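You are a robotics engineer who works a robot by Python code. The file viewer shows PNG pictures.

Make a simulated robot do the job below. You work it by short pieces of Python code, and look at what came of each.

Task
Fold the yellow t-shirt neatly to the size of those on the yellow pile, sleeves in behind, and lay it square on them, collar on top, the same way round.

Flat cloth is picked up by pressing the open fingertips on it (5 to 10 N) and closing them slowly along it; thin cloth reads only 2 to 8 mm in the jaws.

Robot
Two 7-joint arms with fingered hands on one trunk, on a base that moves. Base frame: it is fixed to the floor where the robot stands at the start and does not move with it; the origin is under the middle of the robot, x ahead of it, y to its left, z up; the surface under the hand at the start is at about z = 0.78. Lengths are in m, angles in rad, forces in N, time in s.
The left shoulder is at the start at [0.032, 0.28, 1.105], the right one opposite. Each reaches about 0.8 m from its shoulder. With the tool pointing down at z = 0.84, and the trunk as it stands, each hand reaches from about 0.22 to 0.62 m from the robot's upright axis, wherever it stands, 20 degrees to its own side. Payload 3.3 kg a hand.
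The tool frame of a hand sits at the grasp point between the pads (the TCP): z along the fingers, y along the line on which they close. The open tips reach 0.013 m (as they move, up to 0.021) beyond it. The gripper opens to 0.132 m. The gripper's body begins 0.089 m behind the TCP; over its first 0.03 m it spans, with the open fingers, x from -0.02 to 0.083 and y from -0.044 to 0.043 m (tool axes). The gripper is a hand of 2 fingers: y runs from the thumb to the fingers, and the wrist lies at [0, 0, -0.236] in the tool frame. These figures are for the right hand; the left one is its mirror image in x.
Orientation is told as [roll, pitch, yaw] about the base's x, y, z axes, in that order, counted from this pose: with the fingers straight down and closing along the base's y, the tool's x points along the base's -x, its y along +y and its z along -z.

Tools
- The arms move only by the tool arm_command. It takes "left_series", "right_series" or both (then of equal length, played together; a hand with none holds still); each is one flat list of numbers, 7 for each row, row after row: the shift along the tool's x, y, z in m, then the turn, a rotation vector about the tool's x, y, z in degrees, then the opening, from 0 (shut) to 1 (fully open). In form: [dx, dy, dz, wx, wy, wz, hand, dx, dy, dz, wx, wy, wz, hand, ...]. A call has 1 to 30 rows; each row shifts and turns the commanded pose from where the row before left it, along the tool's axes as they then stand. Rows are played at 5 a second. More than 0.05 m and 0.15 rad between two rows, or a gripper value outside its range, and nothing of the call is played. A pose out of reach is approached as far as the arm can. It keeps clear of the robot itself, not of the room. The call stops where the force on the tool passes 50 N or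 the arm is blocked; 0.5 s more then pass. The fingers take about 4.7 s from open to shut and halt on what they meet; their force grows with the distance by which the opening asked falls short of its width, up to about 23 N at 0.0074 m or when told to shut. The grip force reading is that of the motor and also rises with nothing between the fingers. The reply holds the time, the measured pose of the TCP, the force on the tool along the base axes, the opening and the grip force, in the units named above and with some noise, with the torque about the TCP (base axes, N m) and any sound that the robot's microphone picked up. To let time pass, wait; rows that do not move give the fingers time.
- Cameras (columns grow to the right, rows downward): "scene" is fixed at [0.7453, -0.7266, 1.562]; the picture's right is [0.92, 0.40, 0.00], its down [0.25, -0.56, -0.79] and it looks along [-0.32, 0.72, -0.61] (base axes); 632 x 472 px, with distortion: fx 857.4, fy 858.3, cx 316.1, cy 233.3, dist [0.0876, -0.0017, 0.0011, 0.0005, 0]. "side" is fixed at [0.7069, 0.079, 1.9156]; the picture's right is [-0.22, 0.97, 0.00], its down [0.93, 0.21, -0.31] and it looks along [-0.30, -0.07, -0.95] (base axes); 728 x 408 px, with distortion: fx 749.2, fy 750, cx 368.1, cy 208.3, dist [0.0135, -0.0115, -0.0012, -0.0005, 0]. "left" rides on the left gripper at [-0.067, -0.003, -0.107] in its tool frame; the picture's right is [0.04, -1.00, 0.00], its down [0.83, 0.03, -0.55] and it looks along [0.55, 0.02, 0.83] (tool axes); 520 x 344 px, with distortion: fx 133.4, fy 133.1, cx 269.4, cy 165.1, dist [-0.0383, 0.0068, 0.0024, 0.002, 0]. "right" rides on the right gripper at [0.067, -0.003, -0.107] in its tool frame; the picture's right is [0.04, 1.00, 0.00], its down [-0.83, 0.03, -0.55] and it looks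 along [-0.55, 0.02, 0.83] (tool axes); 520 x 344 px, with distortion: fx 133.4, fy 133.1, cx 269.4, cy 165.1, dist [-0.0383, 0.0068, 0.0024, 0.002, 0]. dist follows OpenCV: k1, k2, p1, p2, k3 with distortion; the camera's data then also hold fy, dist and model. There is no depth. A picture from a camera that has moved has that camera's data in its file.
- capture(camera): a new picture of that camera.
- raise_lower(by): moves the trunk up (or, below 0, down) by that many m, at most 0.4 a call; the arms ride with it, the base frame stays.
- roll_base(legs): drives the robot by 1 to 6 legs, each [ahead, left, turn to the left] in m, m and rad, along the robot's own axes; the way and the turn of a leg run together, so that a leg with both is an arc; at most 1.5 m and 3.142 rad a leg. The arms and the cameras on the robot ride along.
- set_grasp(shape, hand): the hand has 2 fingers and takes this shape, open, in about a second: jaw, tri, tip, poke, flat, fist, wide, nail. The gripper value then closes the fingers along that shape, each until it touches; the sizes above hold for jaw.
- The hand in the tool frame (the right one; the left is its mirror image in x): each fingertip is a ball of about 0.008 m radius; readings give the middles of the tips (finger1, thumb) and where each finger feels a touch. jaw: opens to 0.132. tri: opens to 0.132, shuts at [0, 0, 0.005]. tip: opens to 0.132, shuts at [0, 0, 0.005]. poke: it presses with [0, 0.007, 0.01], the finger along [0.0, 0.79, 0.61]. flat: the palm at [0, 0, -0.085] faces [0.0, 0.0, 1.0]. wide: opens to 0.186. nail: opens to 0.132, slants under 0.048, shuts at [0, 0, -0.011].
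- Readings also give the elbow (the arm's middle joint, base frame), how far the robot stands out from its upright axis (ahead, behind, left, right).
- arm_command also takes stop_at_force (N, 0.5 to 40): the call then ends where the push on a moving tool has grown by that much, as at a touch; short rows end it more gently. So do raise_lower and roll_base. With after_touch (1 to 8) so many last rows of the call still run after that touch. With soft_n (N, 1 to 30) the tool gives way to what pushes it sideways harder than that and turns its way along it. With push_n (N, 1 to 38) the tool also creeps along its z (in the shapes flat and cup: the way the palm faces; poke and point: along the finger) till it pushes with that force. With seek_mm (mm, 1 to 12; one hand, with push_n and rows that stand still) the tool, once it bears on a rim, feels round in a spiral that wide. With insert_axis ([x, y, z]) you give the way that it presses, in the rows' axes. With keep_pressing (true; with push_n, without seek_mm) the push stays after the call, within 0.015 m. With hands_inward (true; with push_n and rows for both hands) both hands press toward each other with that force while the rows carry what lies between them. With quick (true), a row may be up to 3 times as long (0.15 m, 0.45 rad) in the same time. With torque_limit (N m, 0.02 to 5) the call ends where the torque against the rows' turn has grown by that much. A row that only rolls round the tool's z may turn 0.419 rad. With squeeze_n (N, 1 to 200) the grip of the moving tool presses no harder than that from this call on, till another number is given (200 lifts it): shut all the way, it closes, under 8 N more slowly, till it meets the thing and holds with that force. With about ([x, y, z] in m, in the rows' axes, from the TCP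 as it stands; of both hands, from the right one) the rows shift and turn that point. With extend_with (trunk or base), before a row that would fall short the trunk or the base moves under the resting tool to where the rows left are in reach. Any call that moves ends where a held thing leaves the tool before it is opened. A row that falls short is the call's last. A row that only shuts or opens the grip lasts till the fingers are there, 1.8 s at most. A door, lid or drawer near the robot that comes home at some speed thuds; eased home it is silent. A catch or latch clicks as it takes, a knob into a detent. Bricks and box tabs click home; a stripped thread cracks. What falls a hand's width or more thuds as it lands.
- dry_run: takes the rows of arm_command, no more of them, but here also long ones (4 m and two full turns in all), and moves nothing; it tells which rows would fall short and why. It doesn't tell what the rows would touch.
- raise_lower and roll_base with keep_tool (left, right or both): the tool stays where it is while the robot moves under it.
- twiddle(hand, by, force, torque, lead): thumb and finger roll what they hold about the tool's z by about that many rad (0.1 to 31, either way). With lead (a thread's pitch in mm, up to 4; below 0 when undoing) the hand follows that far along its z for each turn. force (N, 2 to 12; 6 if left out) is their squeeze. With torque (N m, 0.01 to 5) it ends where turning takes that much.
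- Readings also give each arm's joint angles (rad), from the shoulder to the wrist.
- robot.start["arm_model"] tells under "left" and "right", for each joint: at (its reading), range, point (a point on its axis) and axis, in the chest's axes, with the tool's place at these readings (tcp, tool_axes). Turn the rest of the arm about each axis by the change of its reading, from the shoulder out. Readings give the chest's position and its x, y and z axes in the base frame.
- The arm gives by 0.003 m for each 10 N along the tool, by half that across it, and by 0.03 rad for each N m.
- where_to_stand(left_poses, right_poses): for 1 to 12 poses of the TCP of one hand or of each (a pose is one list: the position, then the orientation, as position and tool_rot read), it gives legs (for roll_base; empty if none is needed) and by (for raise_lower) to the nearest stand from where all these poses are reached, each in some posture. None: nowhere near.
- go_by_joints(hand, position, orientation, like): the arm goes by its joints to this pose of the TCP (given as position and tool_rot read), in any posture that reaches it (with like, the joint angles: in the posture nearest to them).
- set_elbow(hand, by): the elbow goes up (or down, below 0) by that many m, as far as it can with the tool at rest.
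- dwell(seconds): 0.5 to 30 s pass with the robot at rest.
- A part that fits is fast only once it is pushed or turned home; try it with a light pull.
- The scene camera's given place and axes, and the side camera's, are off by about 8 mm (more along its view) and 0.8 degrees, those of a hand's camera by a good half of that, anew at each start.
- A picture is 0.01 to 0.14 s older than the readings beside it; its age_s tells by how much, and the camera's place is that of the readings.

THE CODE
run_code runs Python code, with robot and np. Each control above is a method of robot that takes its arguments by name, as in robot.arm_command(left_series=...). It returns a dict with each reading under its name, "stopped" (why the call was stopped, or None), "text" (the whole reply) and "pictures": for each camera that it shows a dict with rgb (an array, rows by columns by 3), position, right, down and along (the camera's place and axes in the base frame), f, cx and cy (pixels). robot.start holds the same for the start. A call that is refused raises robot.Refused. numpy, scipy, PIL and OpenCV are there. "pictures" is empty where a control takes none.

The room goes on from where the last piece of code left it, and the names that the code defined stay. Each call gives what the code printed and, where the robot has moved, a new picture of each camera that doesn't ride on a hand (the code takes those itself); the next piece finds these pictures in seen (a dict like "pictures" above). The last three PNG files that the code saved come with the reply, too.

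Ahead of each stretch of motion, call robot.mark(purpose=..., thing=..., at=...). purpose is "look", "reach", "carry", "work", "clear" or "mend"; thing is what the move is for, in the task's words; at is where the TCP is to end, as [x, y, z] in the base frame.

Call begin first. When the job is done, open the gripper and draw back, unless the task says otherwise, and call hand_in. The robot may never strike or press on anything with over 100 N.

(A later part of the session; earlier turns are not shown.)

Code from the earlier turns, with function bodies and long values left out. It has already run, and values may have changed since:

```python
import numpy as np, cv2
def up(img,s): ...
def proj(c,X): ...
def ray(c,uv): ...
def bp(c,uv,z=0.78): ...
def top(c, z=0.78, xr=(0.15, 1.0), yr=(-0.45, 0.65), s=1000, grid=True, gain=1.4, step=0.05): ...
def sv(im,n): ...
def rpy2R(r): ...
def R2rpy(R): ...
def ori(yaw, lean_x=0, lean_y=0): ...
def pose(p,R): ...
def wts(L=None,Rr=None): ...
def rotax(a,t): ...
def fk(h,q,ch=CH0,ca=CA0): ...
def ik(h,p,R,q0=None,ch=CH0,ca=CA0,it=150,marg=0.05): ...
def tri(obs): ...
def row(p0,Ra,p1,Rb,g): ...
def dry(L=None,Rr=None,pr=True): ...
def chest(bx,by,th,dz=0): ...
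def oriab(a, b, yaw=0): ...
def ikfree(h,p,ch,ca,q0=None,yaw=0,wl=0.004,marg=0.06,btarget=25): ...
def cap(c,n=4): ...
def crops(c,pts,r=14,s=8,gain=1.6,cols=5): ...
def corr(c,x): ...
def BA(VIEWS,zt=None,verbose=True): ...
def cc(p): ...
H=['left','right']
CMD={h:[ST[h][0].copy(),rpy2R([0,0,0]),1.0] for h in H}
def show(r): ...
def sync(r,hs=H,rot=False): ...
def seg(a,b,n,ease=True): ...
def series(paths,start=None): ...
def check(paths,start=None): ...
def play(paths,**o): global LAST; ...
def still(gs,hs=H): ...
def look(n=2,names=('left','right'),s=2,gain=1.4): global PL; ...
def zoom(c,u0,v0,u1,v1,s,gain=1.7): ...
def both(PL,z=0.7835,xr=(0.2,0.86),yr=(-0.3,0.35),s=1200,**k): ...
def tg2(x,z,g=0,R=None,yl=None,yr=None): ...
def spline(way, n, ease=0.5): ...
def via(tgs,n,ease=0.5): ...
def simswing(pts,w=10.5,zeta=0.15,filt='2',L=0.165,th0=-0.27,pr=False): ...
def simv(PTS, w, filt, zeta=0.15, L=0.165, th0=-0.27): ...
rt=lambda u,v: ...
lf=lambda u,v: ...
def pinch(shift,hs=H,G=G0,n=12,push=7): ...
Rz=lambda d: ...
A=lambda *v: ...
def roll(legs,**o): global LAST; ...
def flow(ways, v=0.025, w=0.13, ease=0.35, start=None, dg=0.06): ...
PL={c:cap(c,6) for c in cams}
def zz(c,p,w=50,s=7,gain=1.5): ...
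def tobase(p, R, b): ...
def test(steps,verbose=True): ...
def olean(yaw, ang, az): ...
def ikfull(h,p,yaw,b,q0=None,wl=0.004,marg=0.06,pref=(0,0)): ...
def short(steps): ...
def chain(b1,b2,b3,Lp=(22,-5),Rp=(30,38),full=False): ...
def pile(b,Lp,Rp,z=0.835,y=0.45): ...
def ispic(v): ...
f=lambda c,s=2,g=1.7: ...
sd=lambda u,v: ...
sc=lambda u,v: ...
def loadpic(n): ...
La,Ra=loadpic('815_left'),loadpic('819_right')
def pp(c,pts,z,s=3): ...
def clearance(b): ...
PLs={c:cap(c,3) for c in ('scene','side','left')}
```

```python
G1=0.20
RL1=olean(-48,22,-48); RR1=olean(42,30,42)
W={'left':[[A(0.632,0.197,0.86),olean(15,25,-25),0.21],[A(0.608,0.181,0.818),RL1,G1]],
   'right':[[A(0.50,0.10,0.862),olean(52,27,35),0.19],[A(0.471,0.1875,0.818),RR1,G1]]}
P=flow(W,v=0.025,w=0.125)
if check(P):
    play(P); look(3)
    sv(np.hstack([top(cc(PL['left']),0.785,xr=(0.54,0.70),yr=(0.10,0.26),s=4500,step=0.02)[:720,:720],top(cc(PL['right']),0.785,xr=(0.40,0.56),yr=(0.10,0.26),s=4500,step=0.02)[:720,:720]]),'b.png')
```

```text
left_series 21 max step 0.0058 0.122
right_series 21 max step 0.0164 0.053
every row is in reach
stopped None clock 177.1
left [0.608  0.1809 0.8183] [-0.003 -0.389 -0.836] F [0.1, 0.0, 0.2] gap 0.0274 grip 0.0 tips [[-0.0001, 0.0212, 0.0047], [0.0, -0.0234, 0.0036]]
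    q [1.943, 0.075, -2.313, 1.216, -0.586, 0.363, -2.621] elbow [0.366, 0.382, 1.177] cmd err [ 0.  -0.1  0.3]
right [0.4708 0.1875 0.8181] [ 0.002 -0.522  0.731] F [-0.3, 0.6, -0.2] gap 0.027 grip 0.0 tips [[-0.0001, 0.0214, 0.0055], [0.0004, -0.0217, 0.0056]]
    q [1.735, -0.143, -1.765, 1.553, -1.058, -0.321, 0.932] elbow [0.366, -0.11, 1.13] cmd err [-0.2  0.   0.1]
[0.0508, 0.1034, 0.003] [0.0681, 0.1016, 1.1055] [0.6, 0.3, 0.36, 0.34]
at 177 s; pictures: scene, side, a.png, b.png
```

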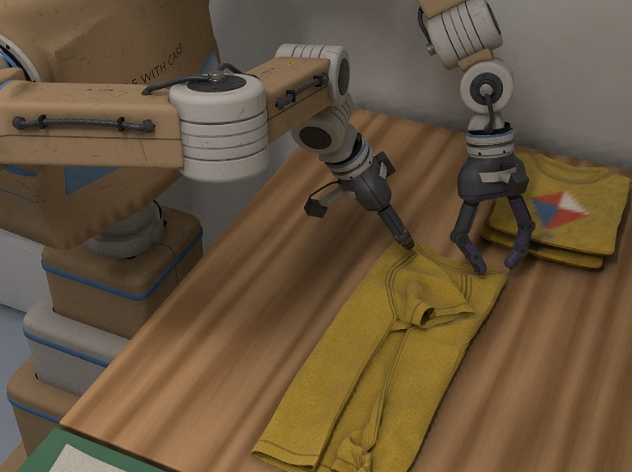

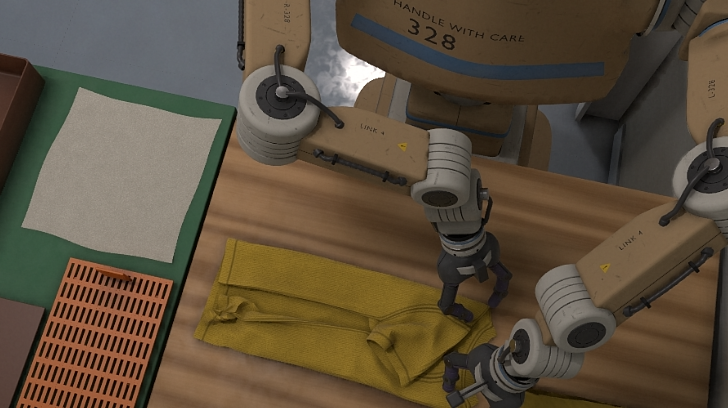

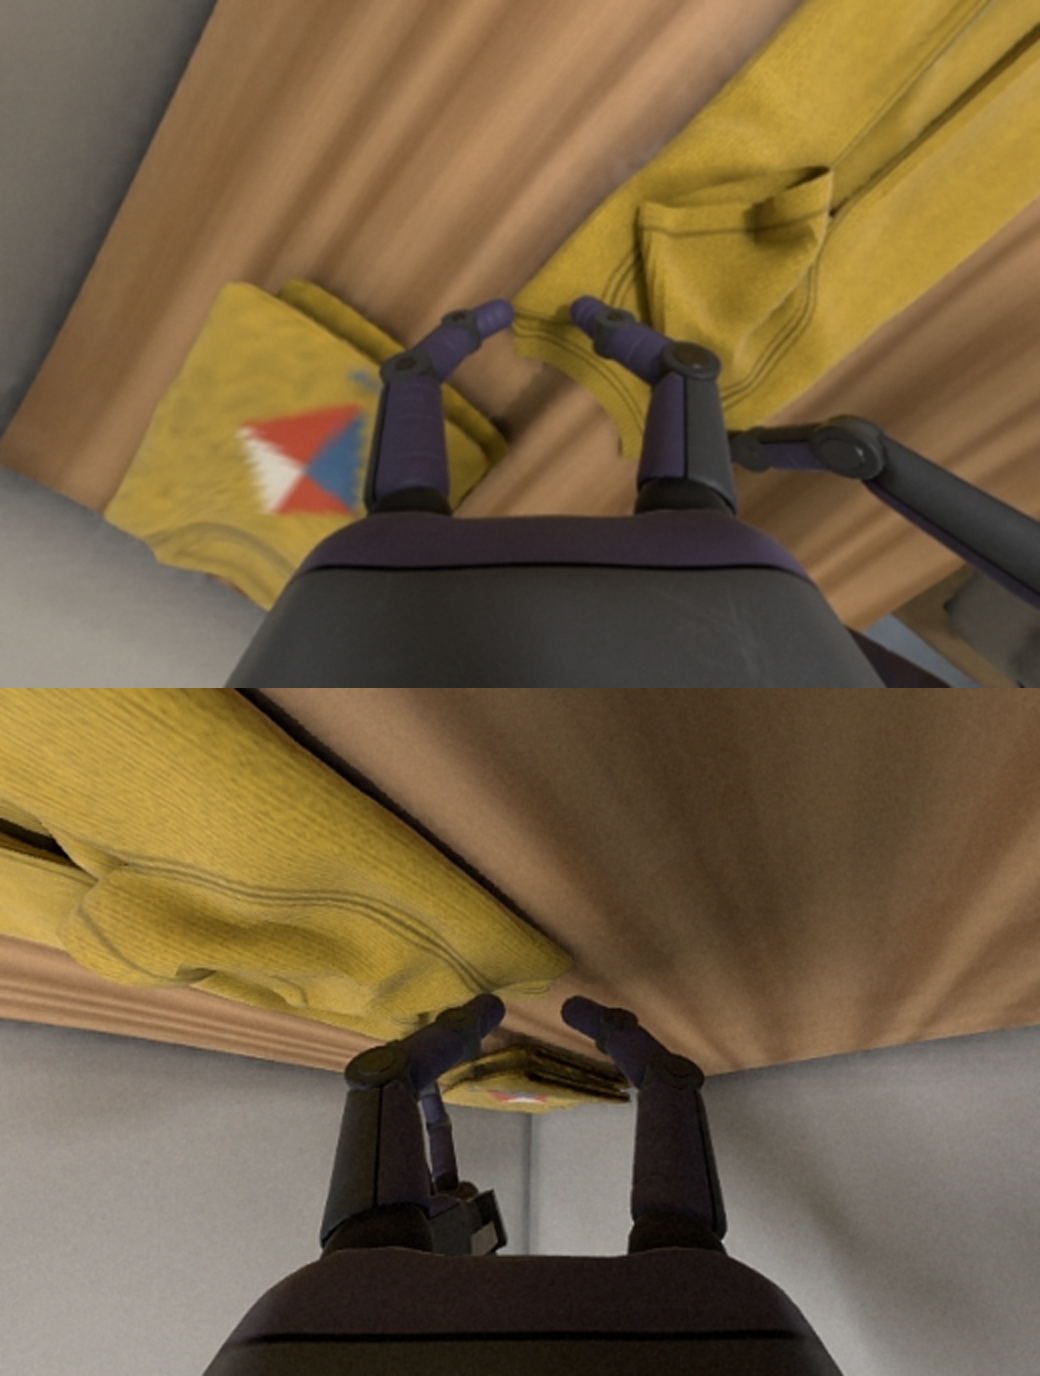

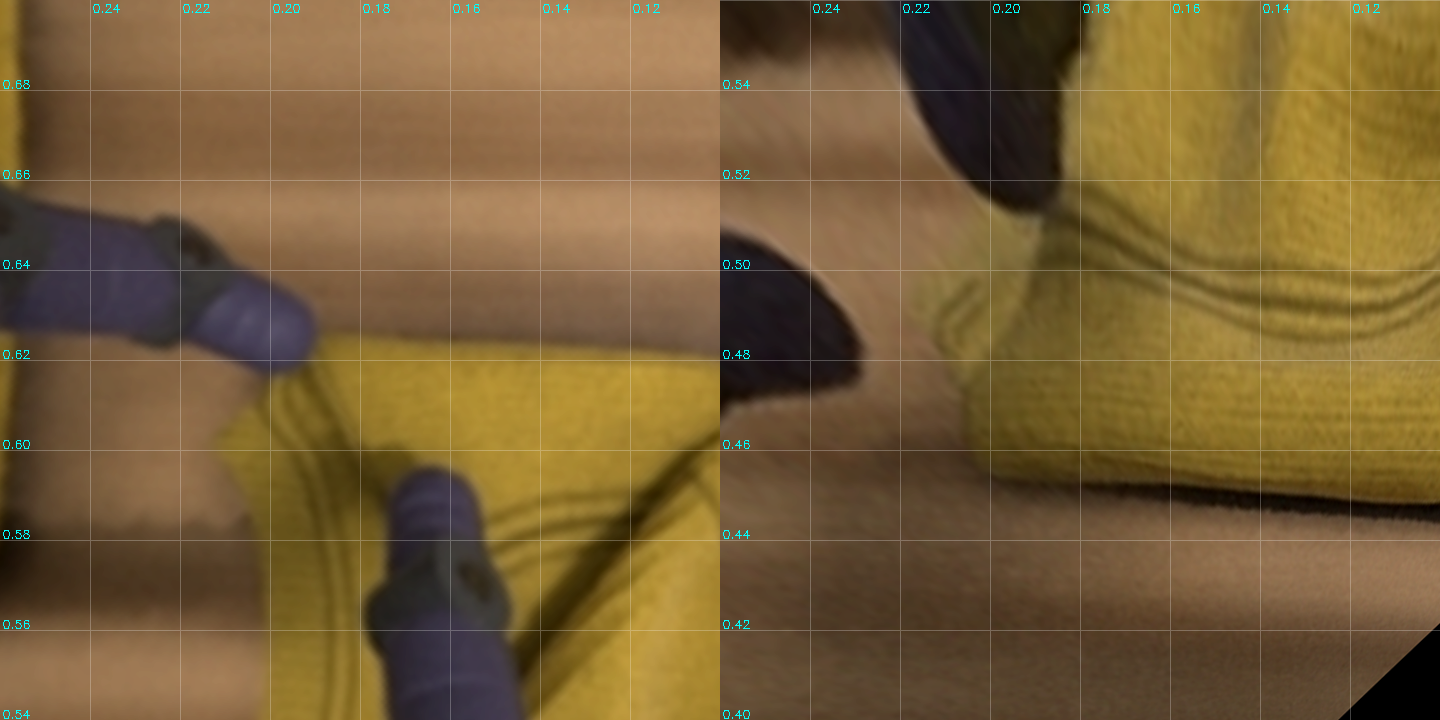

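```python
P=flow({'left':[[A(0.608,0.181,0.7985),RL1,G1]],'right':[[A(0.469,0.186,0.7985),RR1,G1]]},v=0.008)
play(P)
r=pinch({'left':[-0.0075,-0.0067,0],'right':[0.0067,-0.0075,0]},H,G1,12,6)
robot.mark(purpose='work',thing='yellow t-shirt, fold the collar end onto the hem',at=[0.586,-0.192,0.81])
pl,pr=CMD['left'][0],CMD['right'][0]
W={'left':[[pl+A(0,-0.005,0.018),olean(-44,22,-48),0],[pl+A(-0.001,-0.032,0.048),olean(-30,24,-48),0]],'right':[[pr+A(0,-0.005,0.018),olean(38,29,42),0],[pr+A(-0.002,-0.032,0.048),olean(24,27,45),0]]}
P=flow(W,v=0.014,w=0.07)
if check(P): play(P)
look(3)
sv(np.clip(up(PL['scene']['rgb'][140:400,280:600],4)*1.3,0,255).astype(np.uint8),'c.png')
```

```text
stopped None clock 178.2
left [0.6081 0.181  0.7989] [-0.003 -0.389 -0.834] F [0.1, 0.0, 0.4] gap 0.0274 grip 0.1 tips [[-0.0001, 0.0212, 0.0047], [0.0, -0.0234, 0.0036]]
    q [1.899, 0.068, -2.323, 1.197, -0.567, 0.337, -2.63] elbow [0.369, 0.381, 1.164] cmd err [0.1 0.  0.4]
right [0.4688 0.1861 0.7985] [ 0.002 -0.522  0.731] F [-0.3, 0.4, -0.3] gap 0.027 grip 0.1 tips [[-0.0001, 0.0214, 0.0055], [0.0004, -0.0217, 0.0056]]
    q [1.691, -0.143, -1.796, 1.548, -1.026, -0.36, 0.913] elbow [0.367, -0.111, 1.117] cmd err [-0.2  0.1  0. ]
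[0.0508, 0.1034, 0.003] [0.0681, 0.1016, 1.1055] [0.6, 0.3, 0.35, 0.34]
stopped None clock 184.2
left [0.6037 0.1722 0.7947] [-0.002 -0.393 -0.834] F [-0.4, 1.8, 8.5] gap 0.0065 grip 22.6 tips [[-0.0002, 0.0081, 0.0034], [-0.0003, -0.0081, 0.004]]
    q [1.887, 0.052, -2.318, 1.201, -0.567, 0.316, -2.616] elbow [0.37, 0.376, 1.161] cmd err [ 3.2 -2.1 -3.8]
right [0.478  0.1816 0.7935] [ 0.    -0.524  0.733] F [-1.2, 1.7, 5.5] gap 0.0079 grip 23.0 tips [[0.0002, 0.0089, 0.003], [-0.0004, -0.0083, 0.0014]]
    q [1.677, -0.126, -1.808, 1.522, -0.998, -0.354, 0.866] elbow [0.368, -0.116, 1.113] cmd err [ 2.3  3.1 -5. ]
[0.0508, 0.1035, 0.003] [0.0669, 0.1017, 1.1056] [0.59, 0.3, 0.35, 0.34]
left_series 6 max step 0.0111 0.065
right_series 6 max step 0.0111 0.067
every row is in reach
stopped None clock 185.9
left [0.6017 0.1397 0.8404] [-0.14  -0.4   -0.496] F [0.2, 0.1, 0.0] gap 0.0061 grip 22.7 tips [[-0.0002, 0.0081, 0.0034], [-0.0003, -0.0081, 0.004]]
    q [1.941, 0.033, -2.176, 1.204, -0.695, 0.314, -2.307] elbow [0.366, 0.367, 1.179] cmd err [-1.  -0.5 -2.3]
right [0.4768 0.149  0.8387] [ 0.181 -0.44   0.379] F [-0.2, 0.5, -0.4] gap 0.0079 grip 22.9 tips [[0.0002, 0.0089, 0.003], [-0.0003, -0.0092, 0.0021]]
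    q [1.728, -0.007, -1.648, 1.623, -1.168, -0.262, 1.183] elbow [0.373, -0.149, 1.132] cmd err [ 0.8 -0.6 -2.8]
[0.0508, 0.1034, 0.003] [0.0681, 0.1012, 1.1054] [0.59, 0.3, 0.35, 0.33]
at 186 s; pictures: scene, side, a.png, c.png
```

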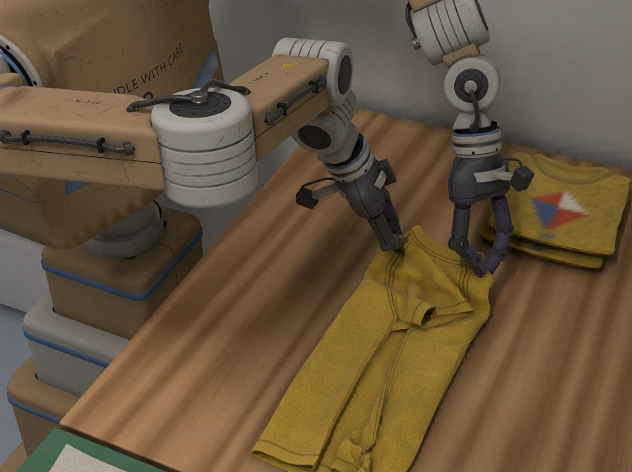

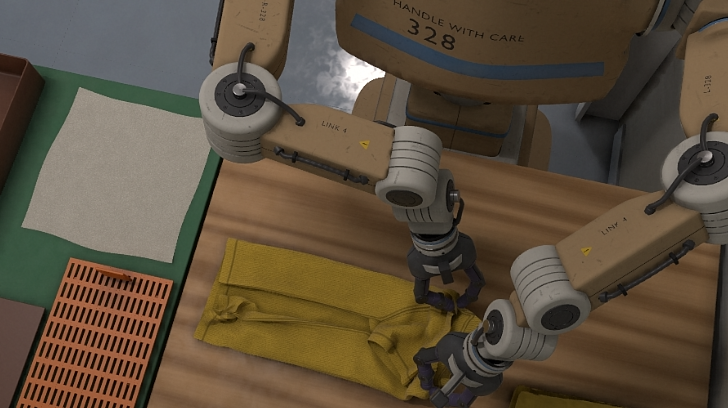

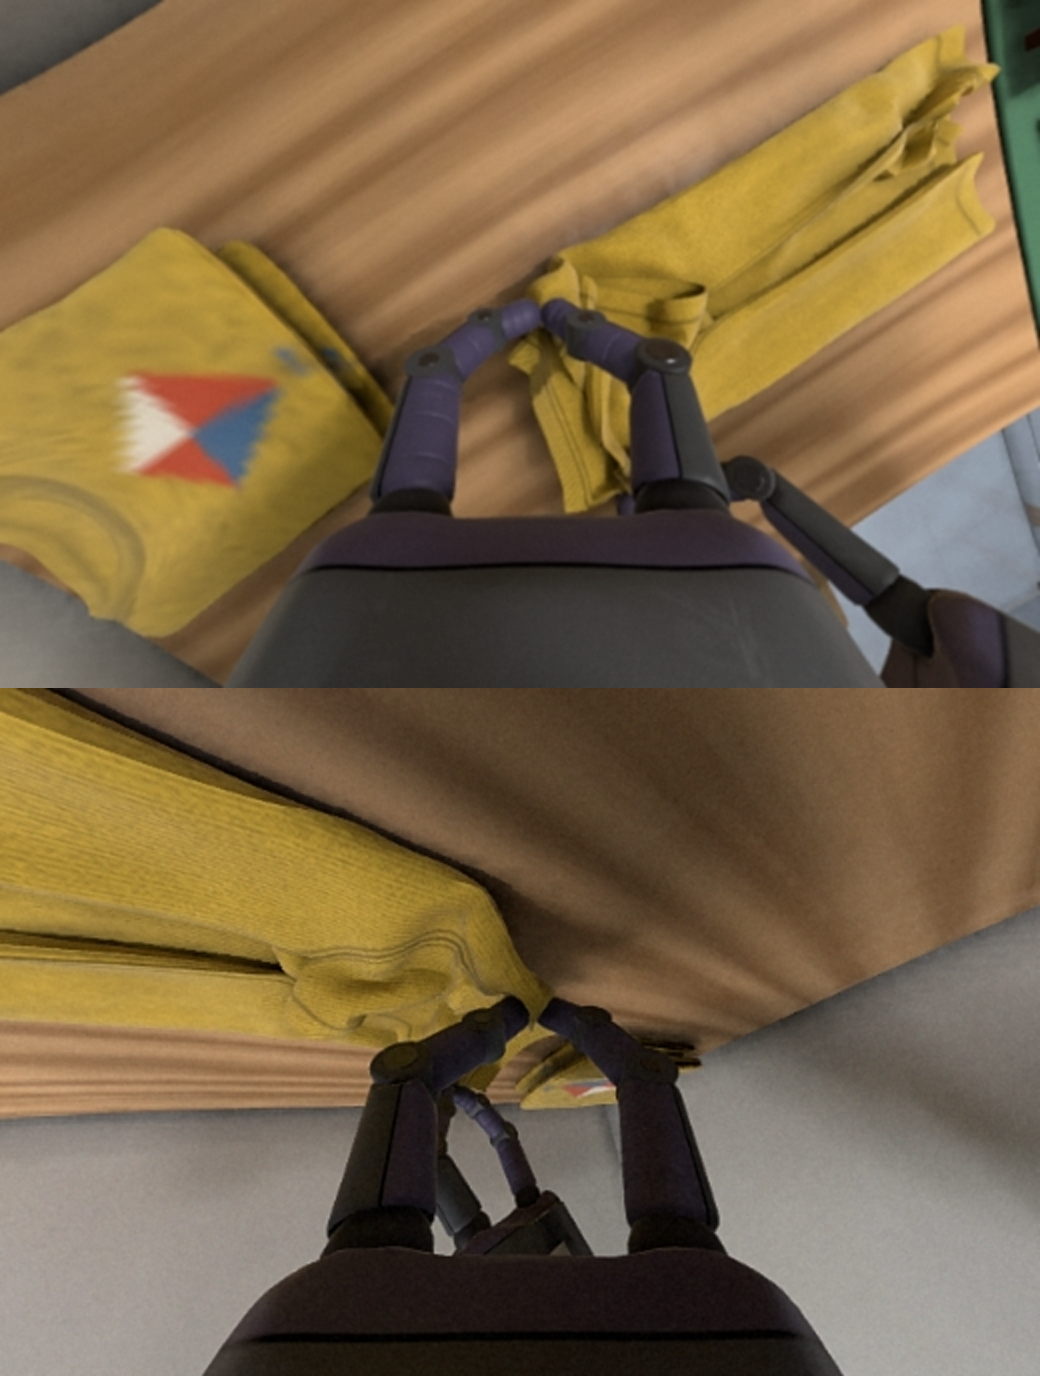

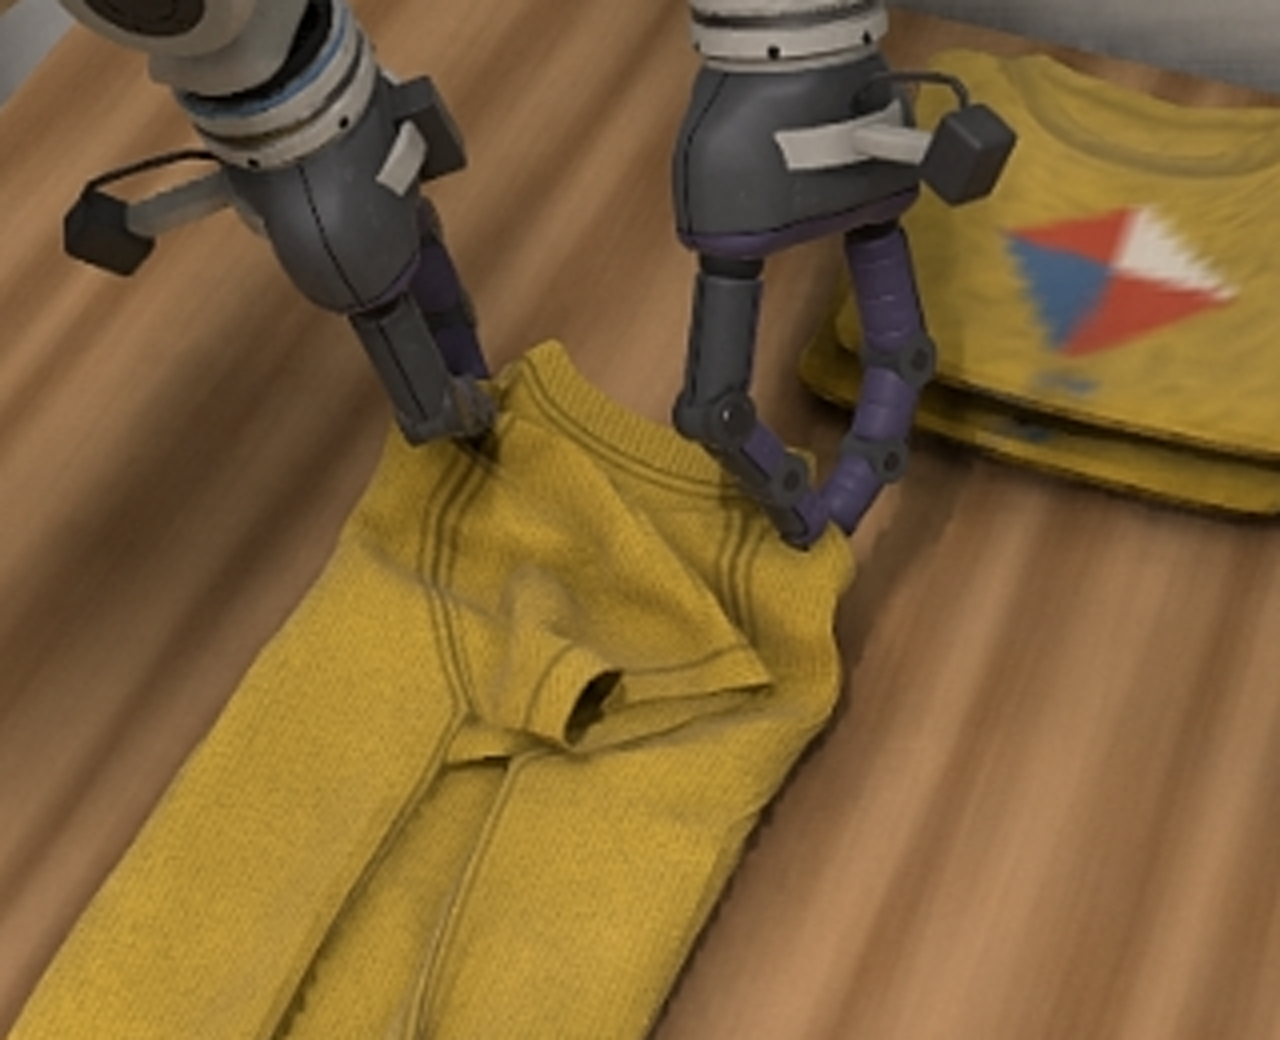

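```python
bx,by=0.0508,0.1034
def xc(y): return 0.5285+0.05*y
def pair(y,z,RL_,RR_,s=0.127): return {'left':(A(xc(y)+s/2,y-0.004,z),RL_),'right':(A(xc(y)-s/2,y+0.004,z),RR_)}
for ym in (0.0,-0.04):
  for (ll,la),(rl,ra) in [((30,-45),(24,45)),((32,-50),(20,40))]:
    M=pair(ym,0.895,olean(0,ll,la),olean(0,rl,ra))
    S=[((bx,by,0),pair(0.07,0.88,olean(-10,27,-46),olean(8,26,45))),((bx,by,0),M)]+[((bx,by,a),M) for a in (-10,-20,-30)]
    b2=(bx,by,-30)
    S+=[(b2,pair(-0.11,0.87,olean(18,34,-52),olean(-18,16,50))),(b2,pair(-0.187,0.81,olean(42,36,-55),olean(-48,9,55)))]
    print(ym,ll,la,rl,ra,short(S))
```

```text
0.0 30 -45 24 45 left  row 2 (row 2: the arm would meet the robot's body; short by 0.016 m and 0.035 rad
0.0 32 -50 20 40 right row 5 (row 5: the arm would meet the robot's body; short by 0.012 m and 0.035 rad
-0.04 30 -45 24 45 left  row 2, 3 (row 2: the arm would meet the robot's body; short by 0.062 m and 0.087 rad
-0.04 32 -50 20 40 left  row 2 (row 2: the arm would meet the robot's body; short by 0.052 m and 0.105 rad
at 186 s; pictures: scene, side
```

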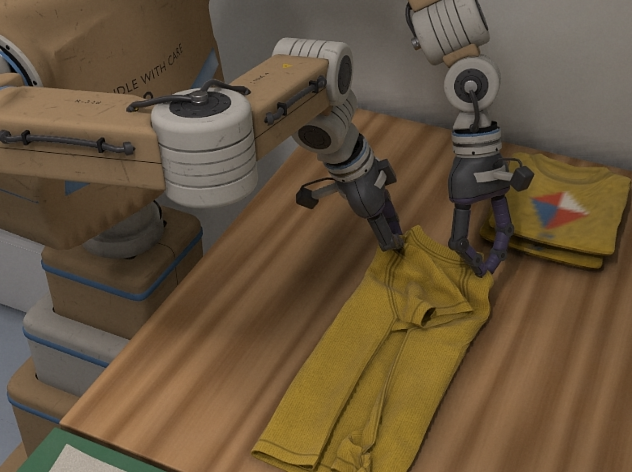

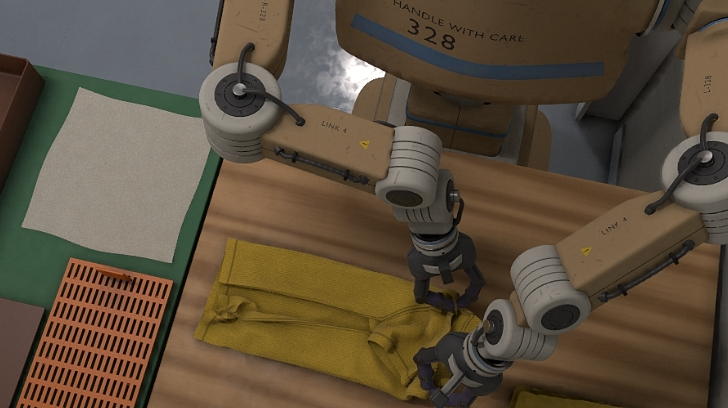

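```python
M=pair(0.0,0.895,olean(0,36,-56),olean(0,27,50))
M1=pair(0.075,0.88,olean(-10,30,-52),olean(8,27,47))
b2=(bx,by,-29)
S=[((bx,by,0),M1),((bx,by,0),M)]+[((bx,by,a),M) for a in (-10,-20,-29)]
S+=[(b2,pair(-0.11,0.87,olean(18,37,-56),olean(-18,18,50))),(b2,pair(-0.187,0.81,olean(42,37,-55),olean(-48,9,55)))]
res=short(S); print(res)
if res=='OK':
    P=flow({h:[[*M1[h],0],[*M[h],0]] for h in H},v=0.02)
    if check(P):
        play(P)
        r=roll([[0,0,np.radians(-29)]],keep_tool='both')
        look(3)
        sv(np.clip(up(PL['scene']['rgb'][140:472,200:600],4)*1.3,0,255).astype(np.uint8),'c.png')
```

```text
OK
left_series 10 max step 0.0178 0.085
right_series 10 max step 0.0179 0.065
every row is in reach
stopped None clock 189.1
left [ 0.5906 -0.004   0.8922] [-0.546 -0.335  0.096] F [0.0, -0.1, 0.0] gap 0.0058 grip 23.2 tips [[0.0002, 0.0076, 0.0035], [-0.0003, -0.0081, 0.004]]
    q [1.864, -0.162, -1.902, 1.019, -0.744, 0.195, -1.772] elbow [0.36, 0.308, 1.163] cmd err [-1.4  0.  -2.8]
right [0.4652 0.0037 0.8923] [ 0.372 -0.298 -0.058] F [-0.3, 0.3, -0.3] gap 0.0079 grip 23.0 tips [[0.0, 0.0082, 0.0036], [0.0007, -0.0092, 0.0022]]
    q [1.827, 0.518, -1.546, 2.063, -1.234, -0.098, 1.564] elbow [0.344, -0.299, 1.159] cmd err [ 0.2 -0.3 -2.7]
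[0.0508, 0.1034, 0.003] [0.0679, 0.0999, 1.1062] [0.58, 0.3, 0.34, 0.46]
stopped None clock 193.6
left [ 0.5909 -0.0023  0.8922] [-0.546 -0.333  0.091] F [-0.2, 0.0, 0.0] gap 0.0058 grip 23.1 tips [[0.0002, 0.0076, 0.0035], [-0.0003, -0.0081, 0.004]]
    q [1.97, 0.628, -1.901, 1.885, -0.909, -0.22, -1.407] elbow [0.497, 0.345, 1.181] cmd err [0. 0. 0.]
right [0.4664 0.0058 0.8918] [ 0.374 -0.302 -0.058] F [0.0, 0.4, -0.4] gap 0.0079 grip 23.3 tips [[0.0, 0.0082, 0.0036], [0.0007, -0.0092, 0.0022]]
    q [1.831, -0.136, -1.606, 1.302, -1.084, 0.152, 1.018] elbow [0.22, -0.236, 1.161] cmd err [0. 0. 0.]
[0.0449, 0.1019, -0.509] [0.0664, 0.0941, 1.1052] [0.54, 0.3, 0.5, 0.34]
at 194 s; pictures: scene, side, a.png, c.png
```

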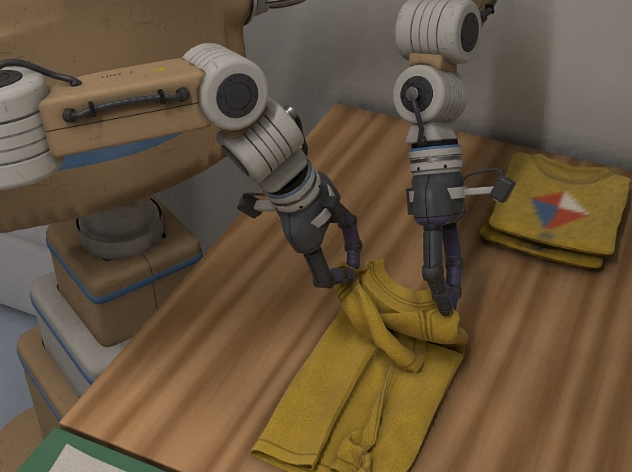

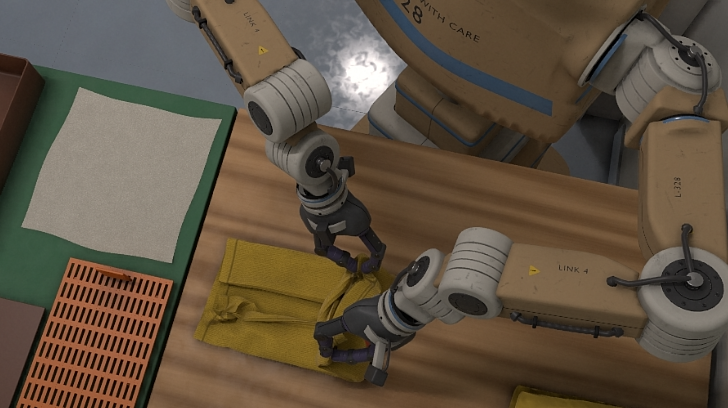

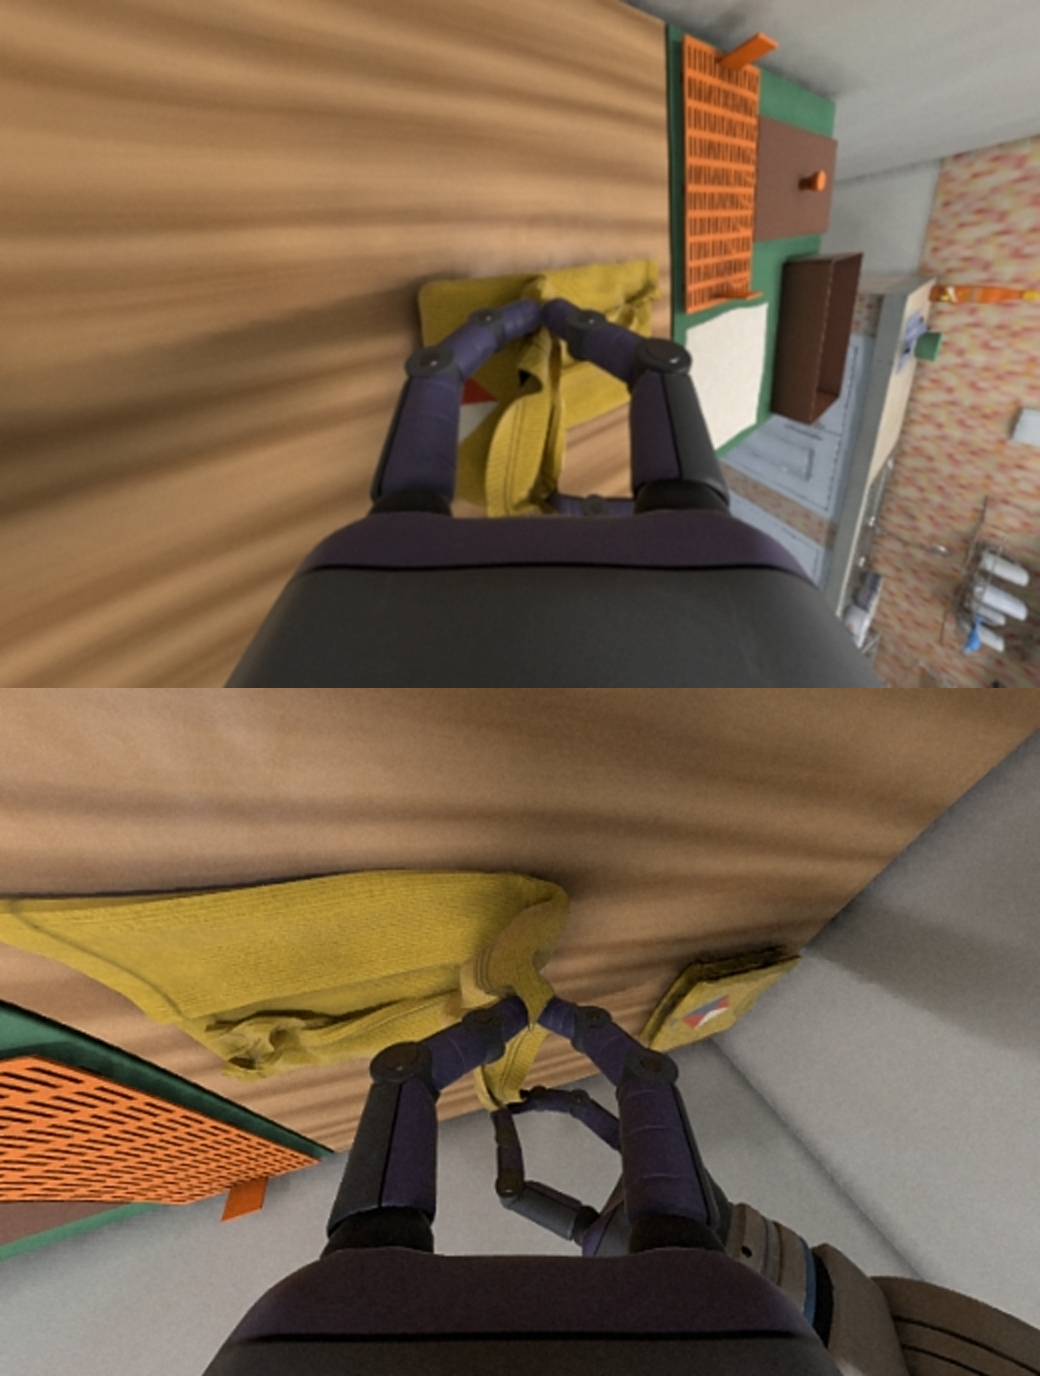

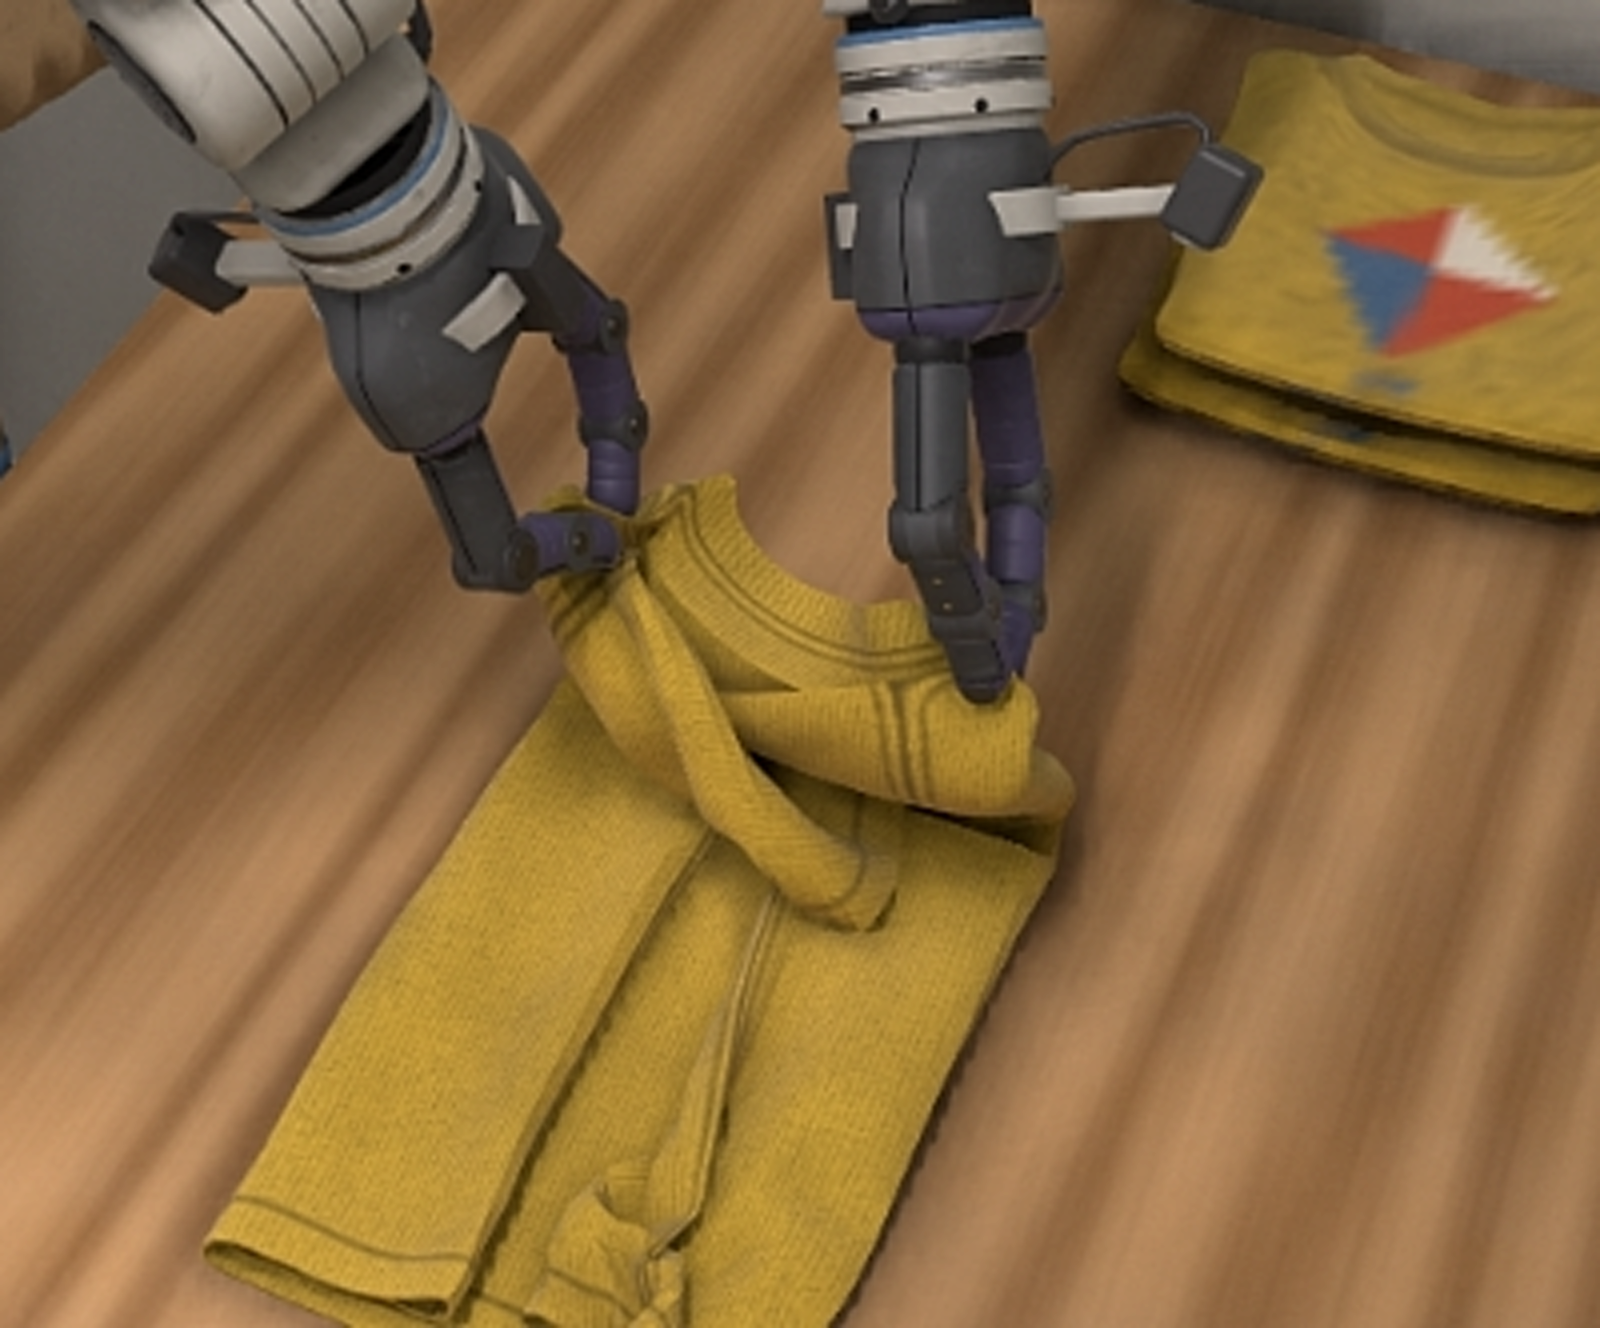

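```python
M2=pair(-0.06,0.895,olean(8,36,-56),olean(-10,23,50)); M3=pair(-0.12,0.872,olean(20,37,-56),olean(-24,17,50)); M4=pair(-0.167,0.835,olean(33,37,-55),olean(-39,12,53))
P=flow({h:[[*M2[h],0],[*M3[h],0],[*M4[h],0]] for h in H},v=0.016)
if check(P):
    play(P); look(3)
    sv(both(PL,z=0.785,xr=(0.38,0.68),yr=(-0.28,0.08),s=2200,step=0.02),'b.png')
    sv(np.clip(up(PL['scene']['rgb'][200:472,160:520],4)*1.3,0,255).astype(np.uint8),'c.png')
```

```text
left_series 14 max step 0.0162 0.054
right_series 14 max step 0.0162 0.067
every row is in reach
stopped None clock 197.8
left [ 0.5837 -0.1729  0.835 ] [-0.646 -0.023  0.579] F [-0.3, 0.0, 0.1] gap 0.0058 grip 22.6 tips [[0.0002, 0.0076, 0.0035], [-0.0003, -0.0081, 0.004]]
    q [1.698, 0.047, -1.805, 1.145, -0.869, -0.239, -0.983] elbow [0.463, 0.178, 1.119] cmd err [ 0.  -1.9  0. ]
right [ 0.4555 -0.1649  0.8346] [ 0.209  0.007 -0.681] F [-0.1, 0.4, -0.1] gap 0.0076 grip 23.0 tips [[0.0, 0.0082, 0.0036], [0.0007, -0.0092, 0.0022]]
    q [1.798, -0.037, -1.789, 1.005, -1.264, 0.332, 1.274] elbow [0.213, -0.265, 1.148] cmd err [-1.1 -1.9 -0.4]
[0.0449, 0.1019, -0.509] [0.0663, 0.0925, 1.1052] [0.62, 0.3, 0.34, 0.33]
at 198 s; pictures: scene, side, a.png, b.png, c.png
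```

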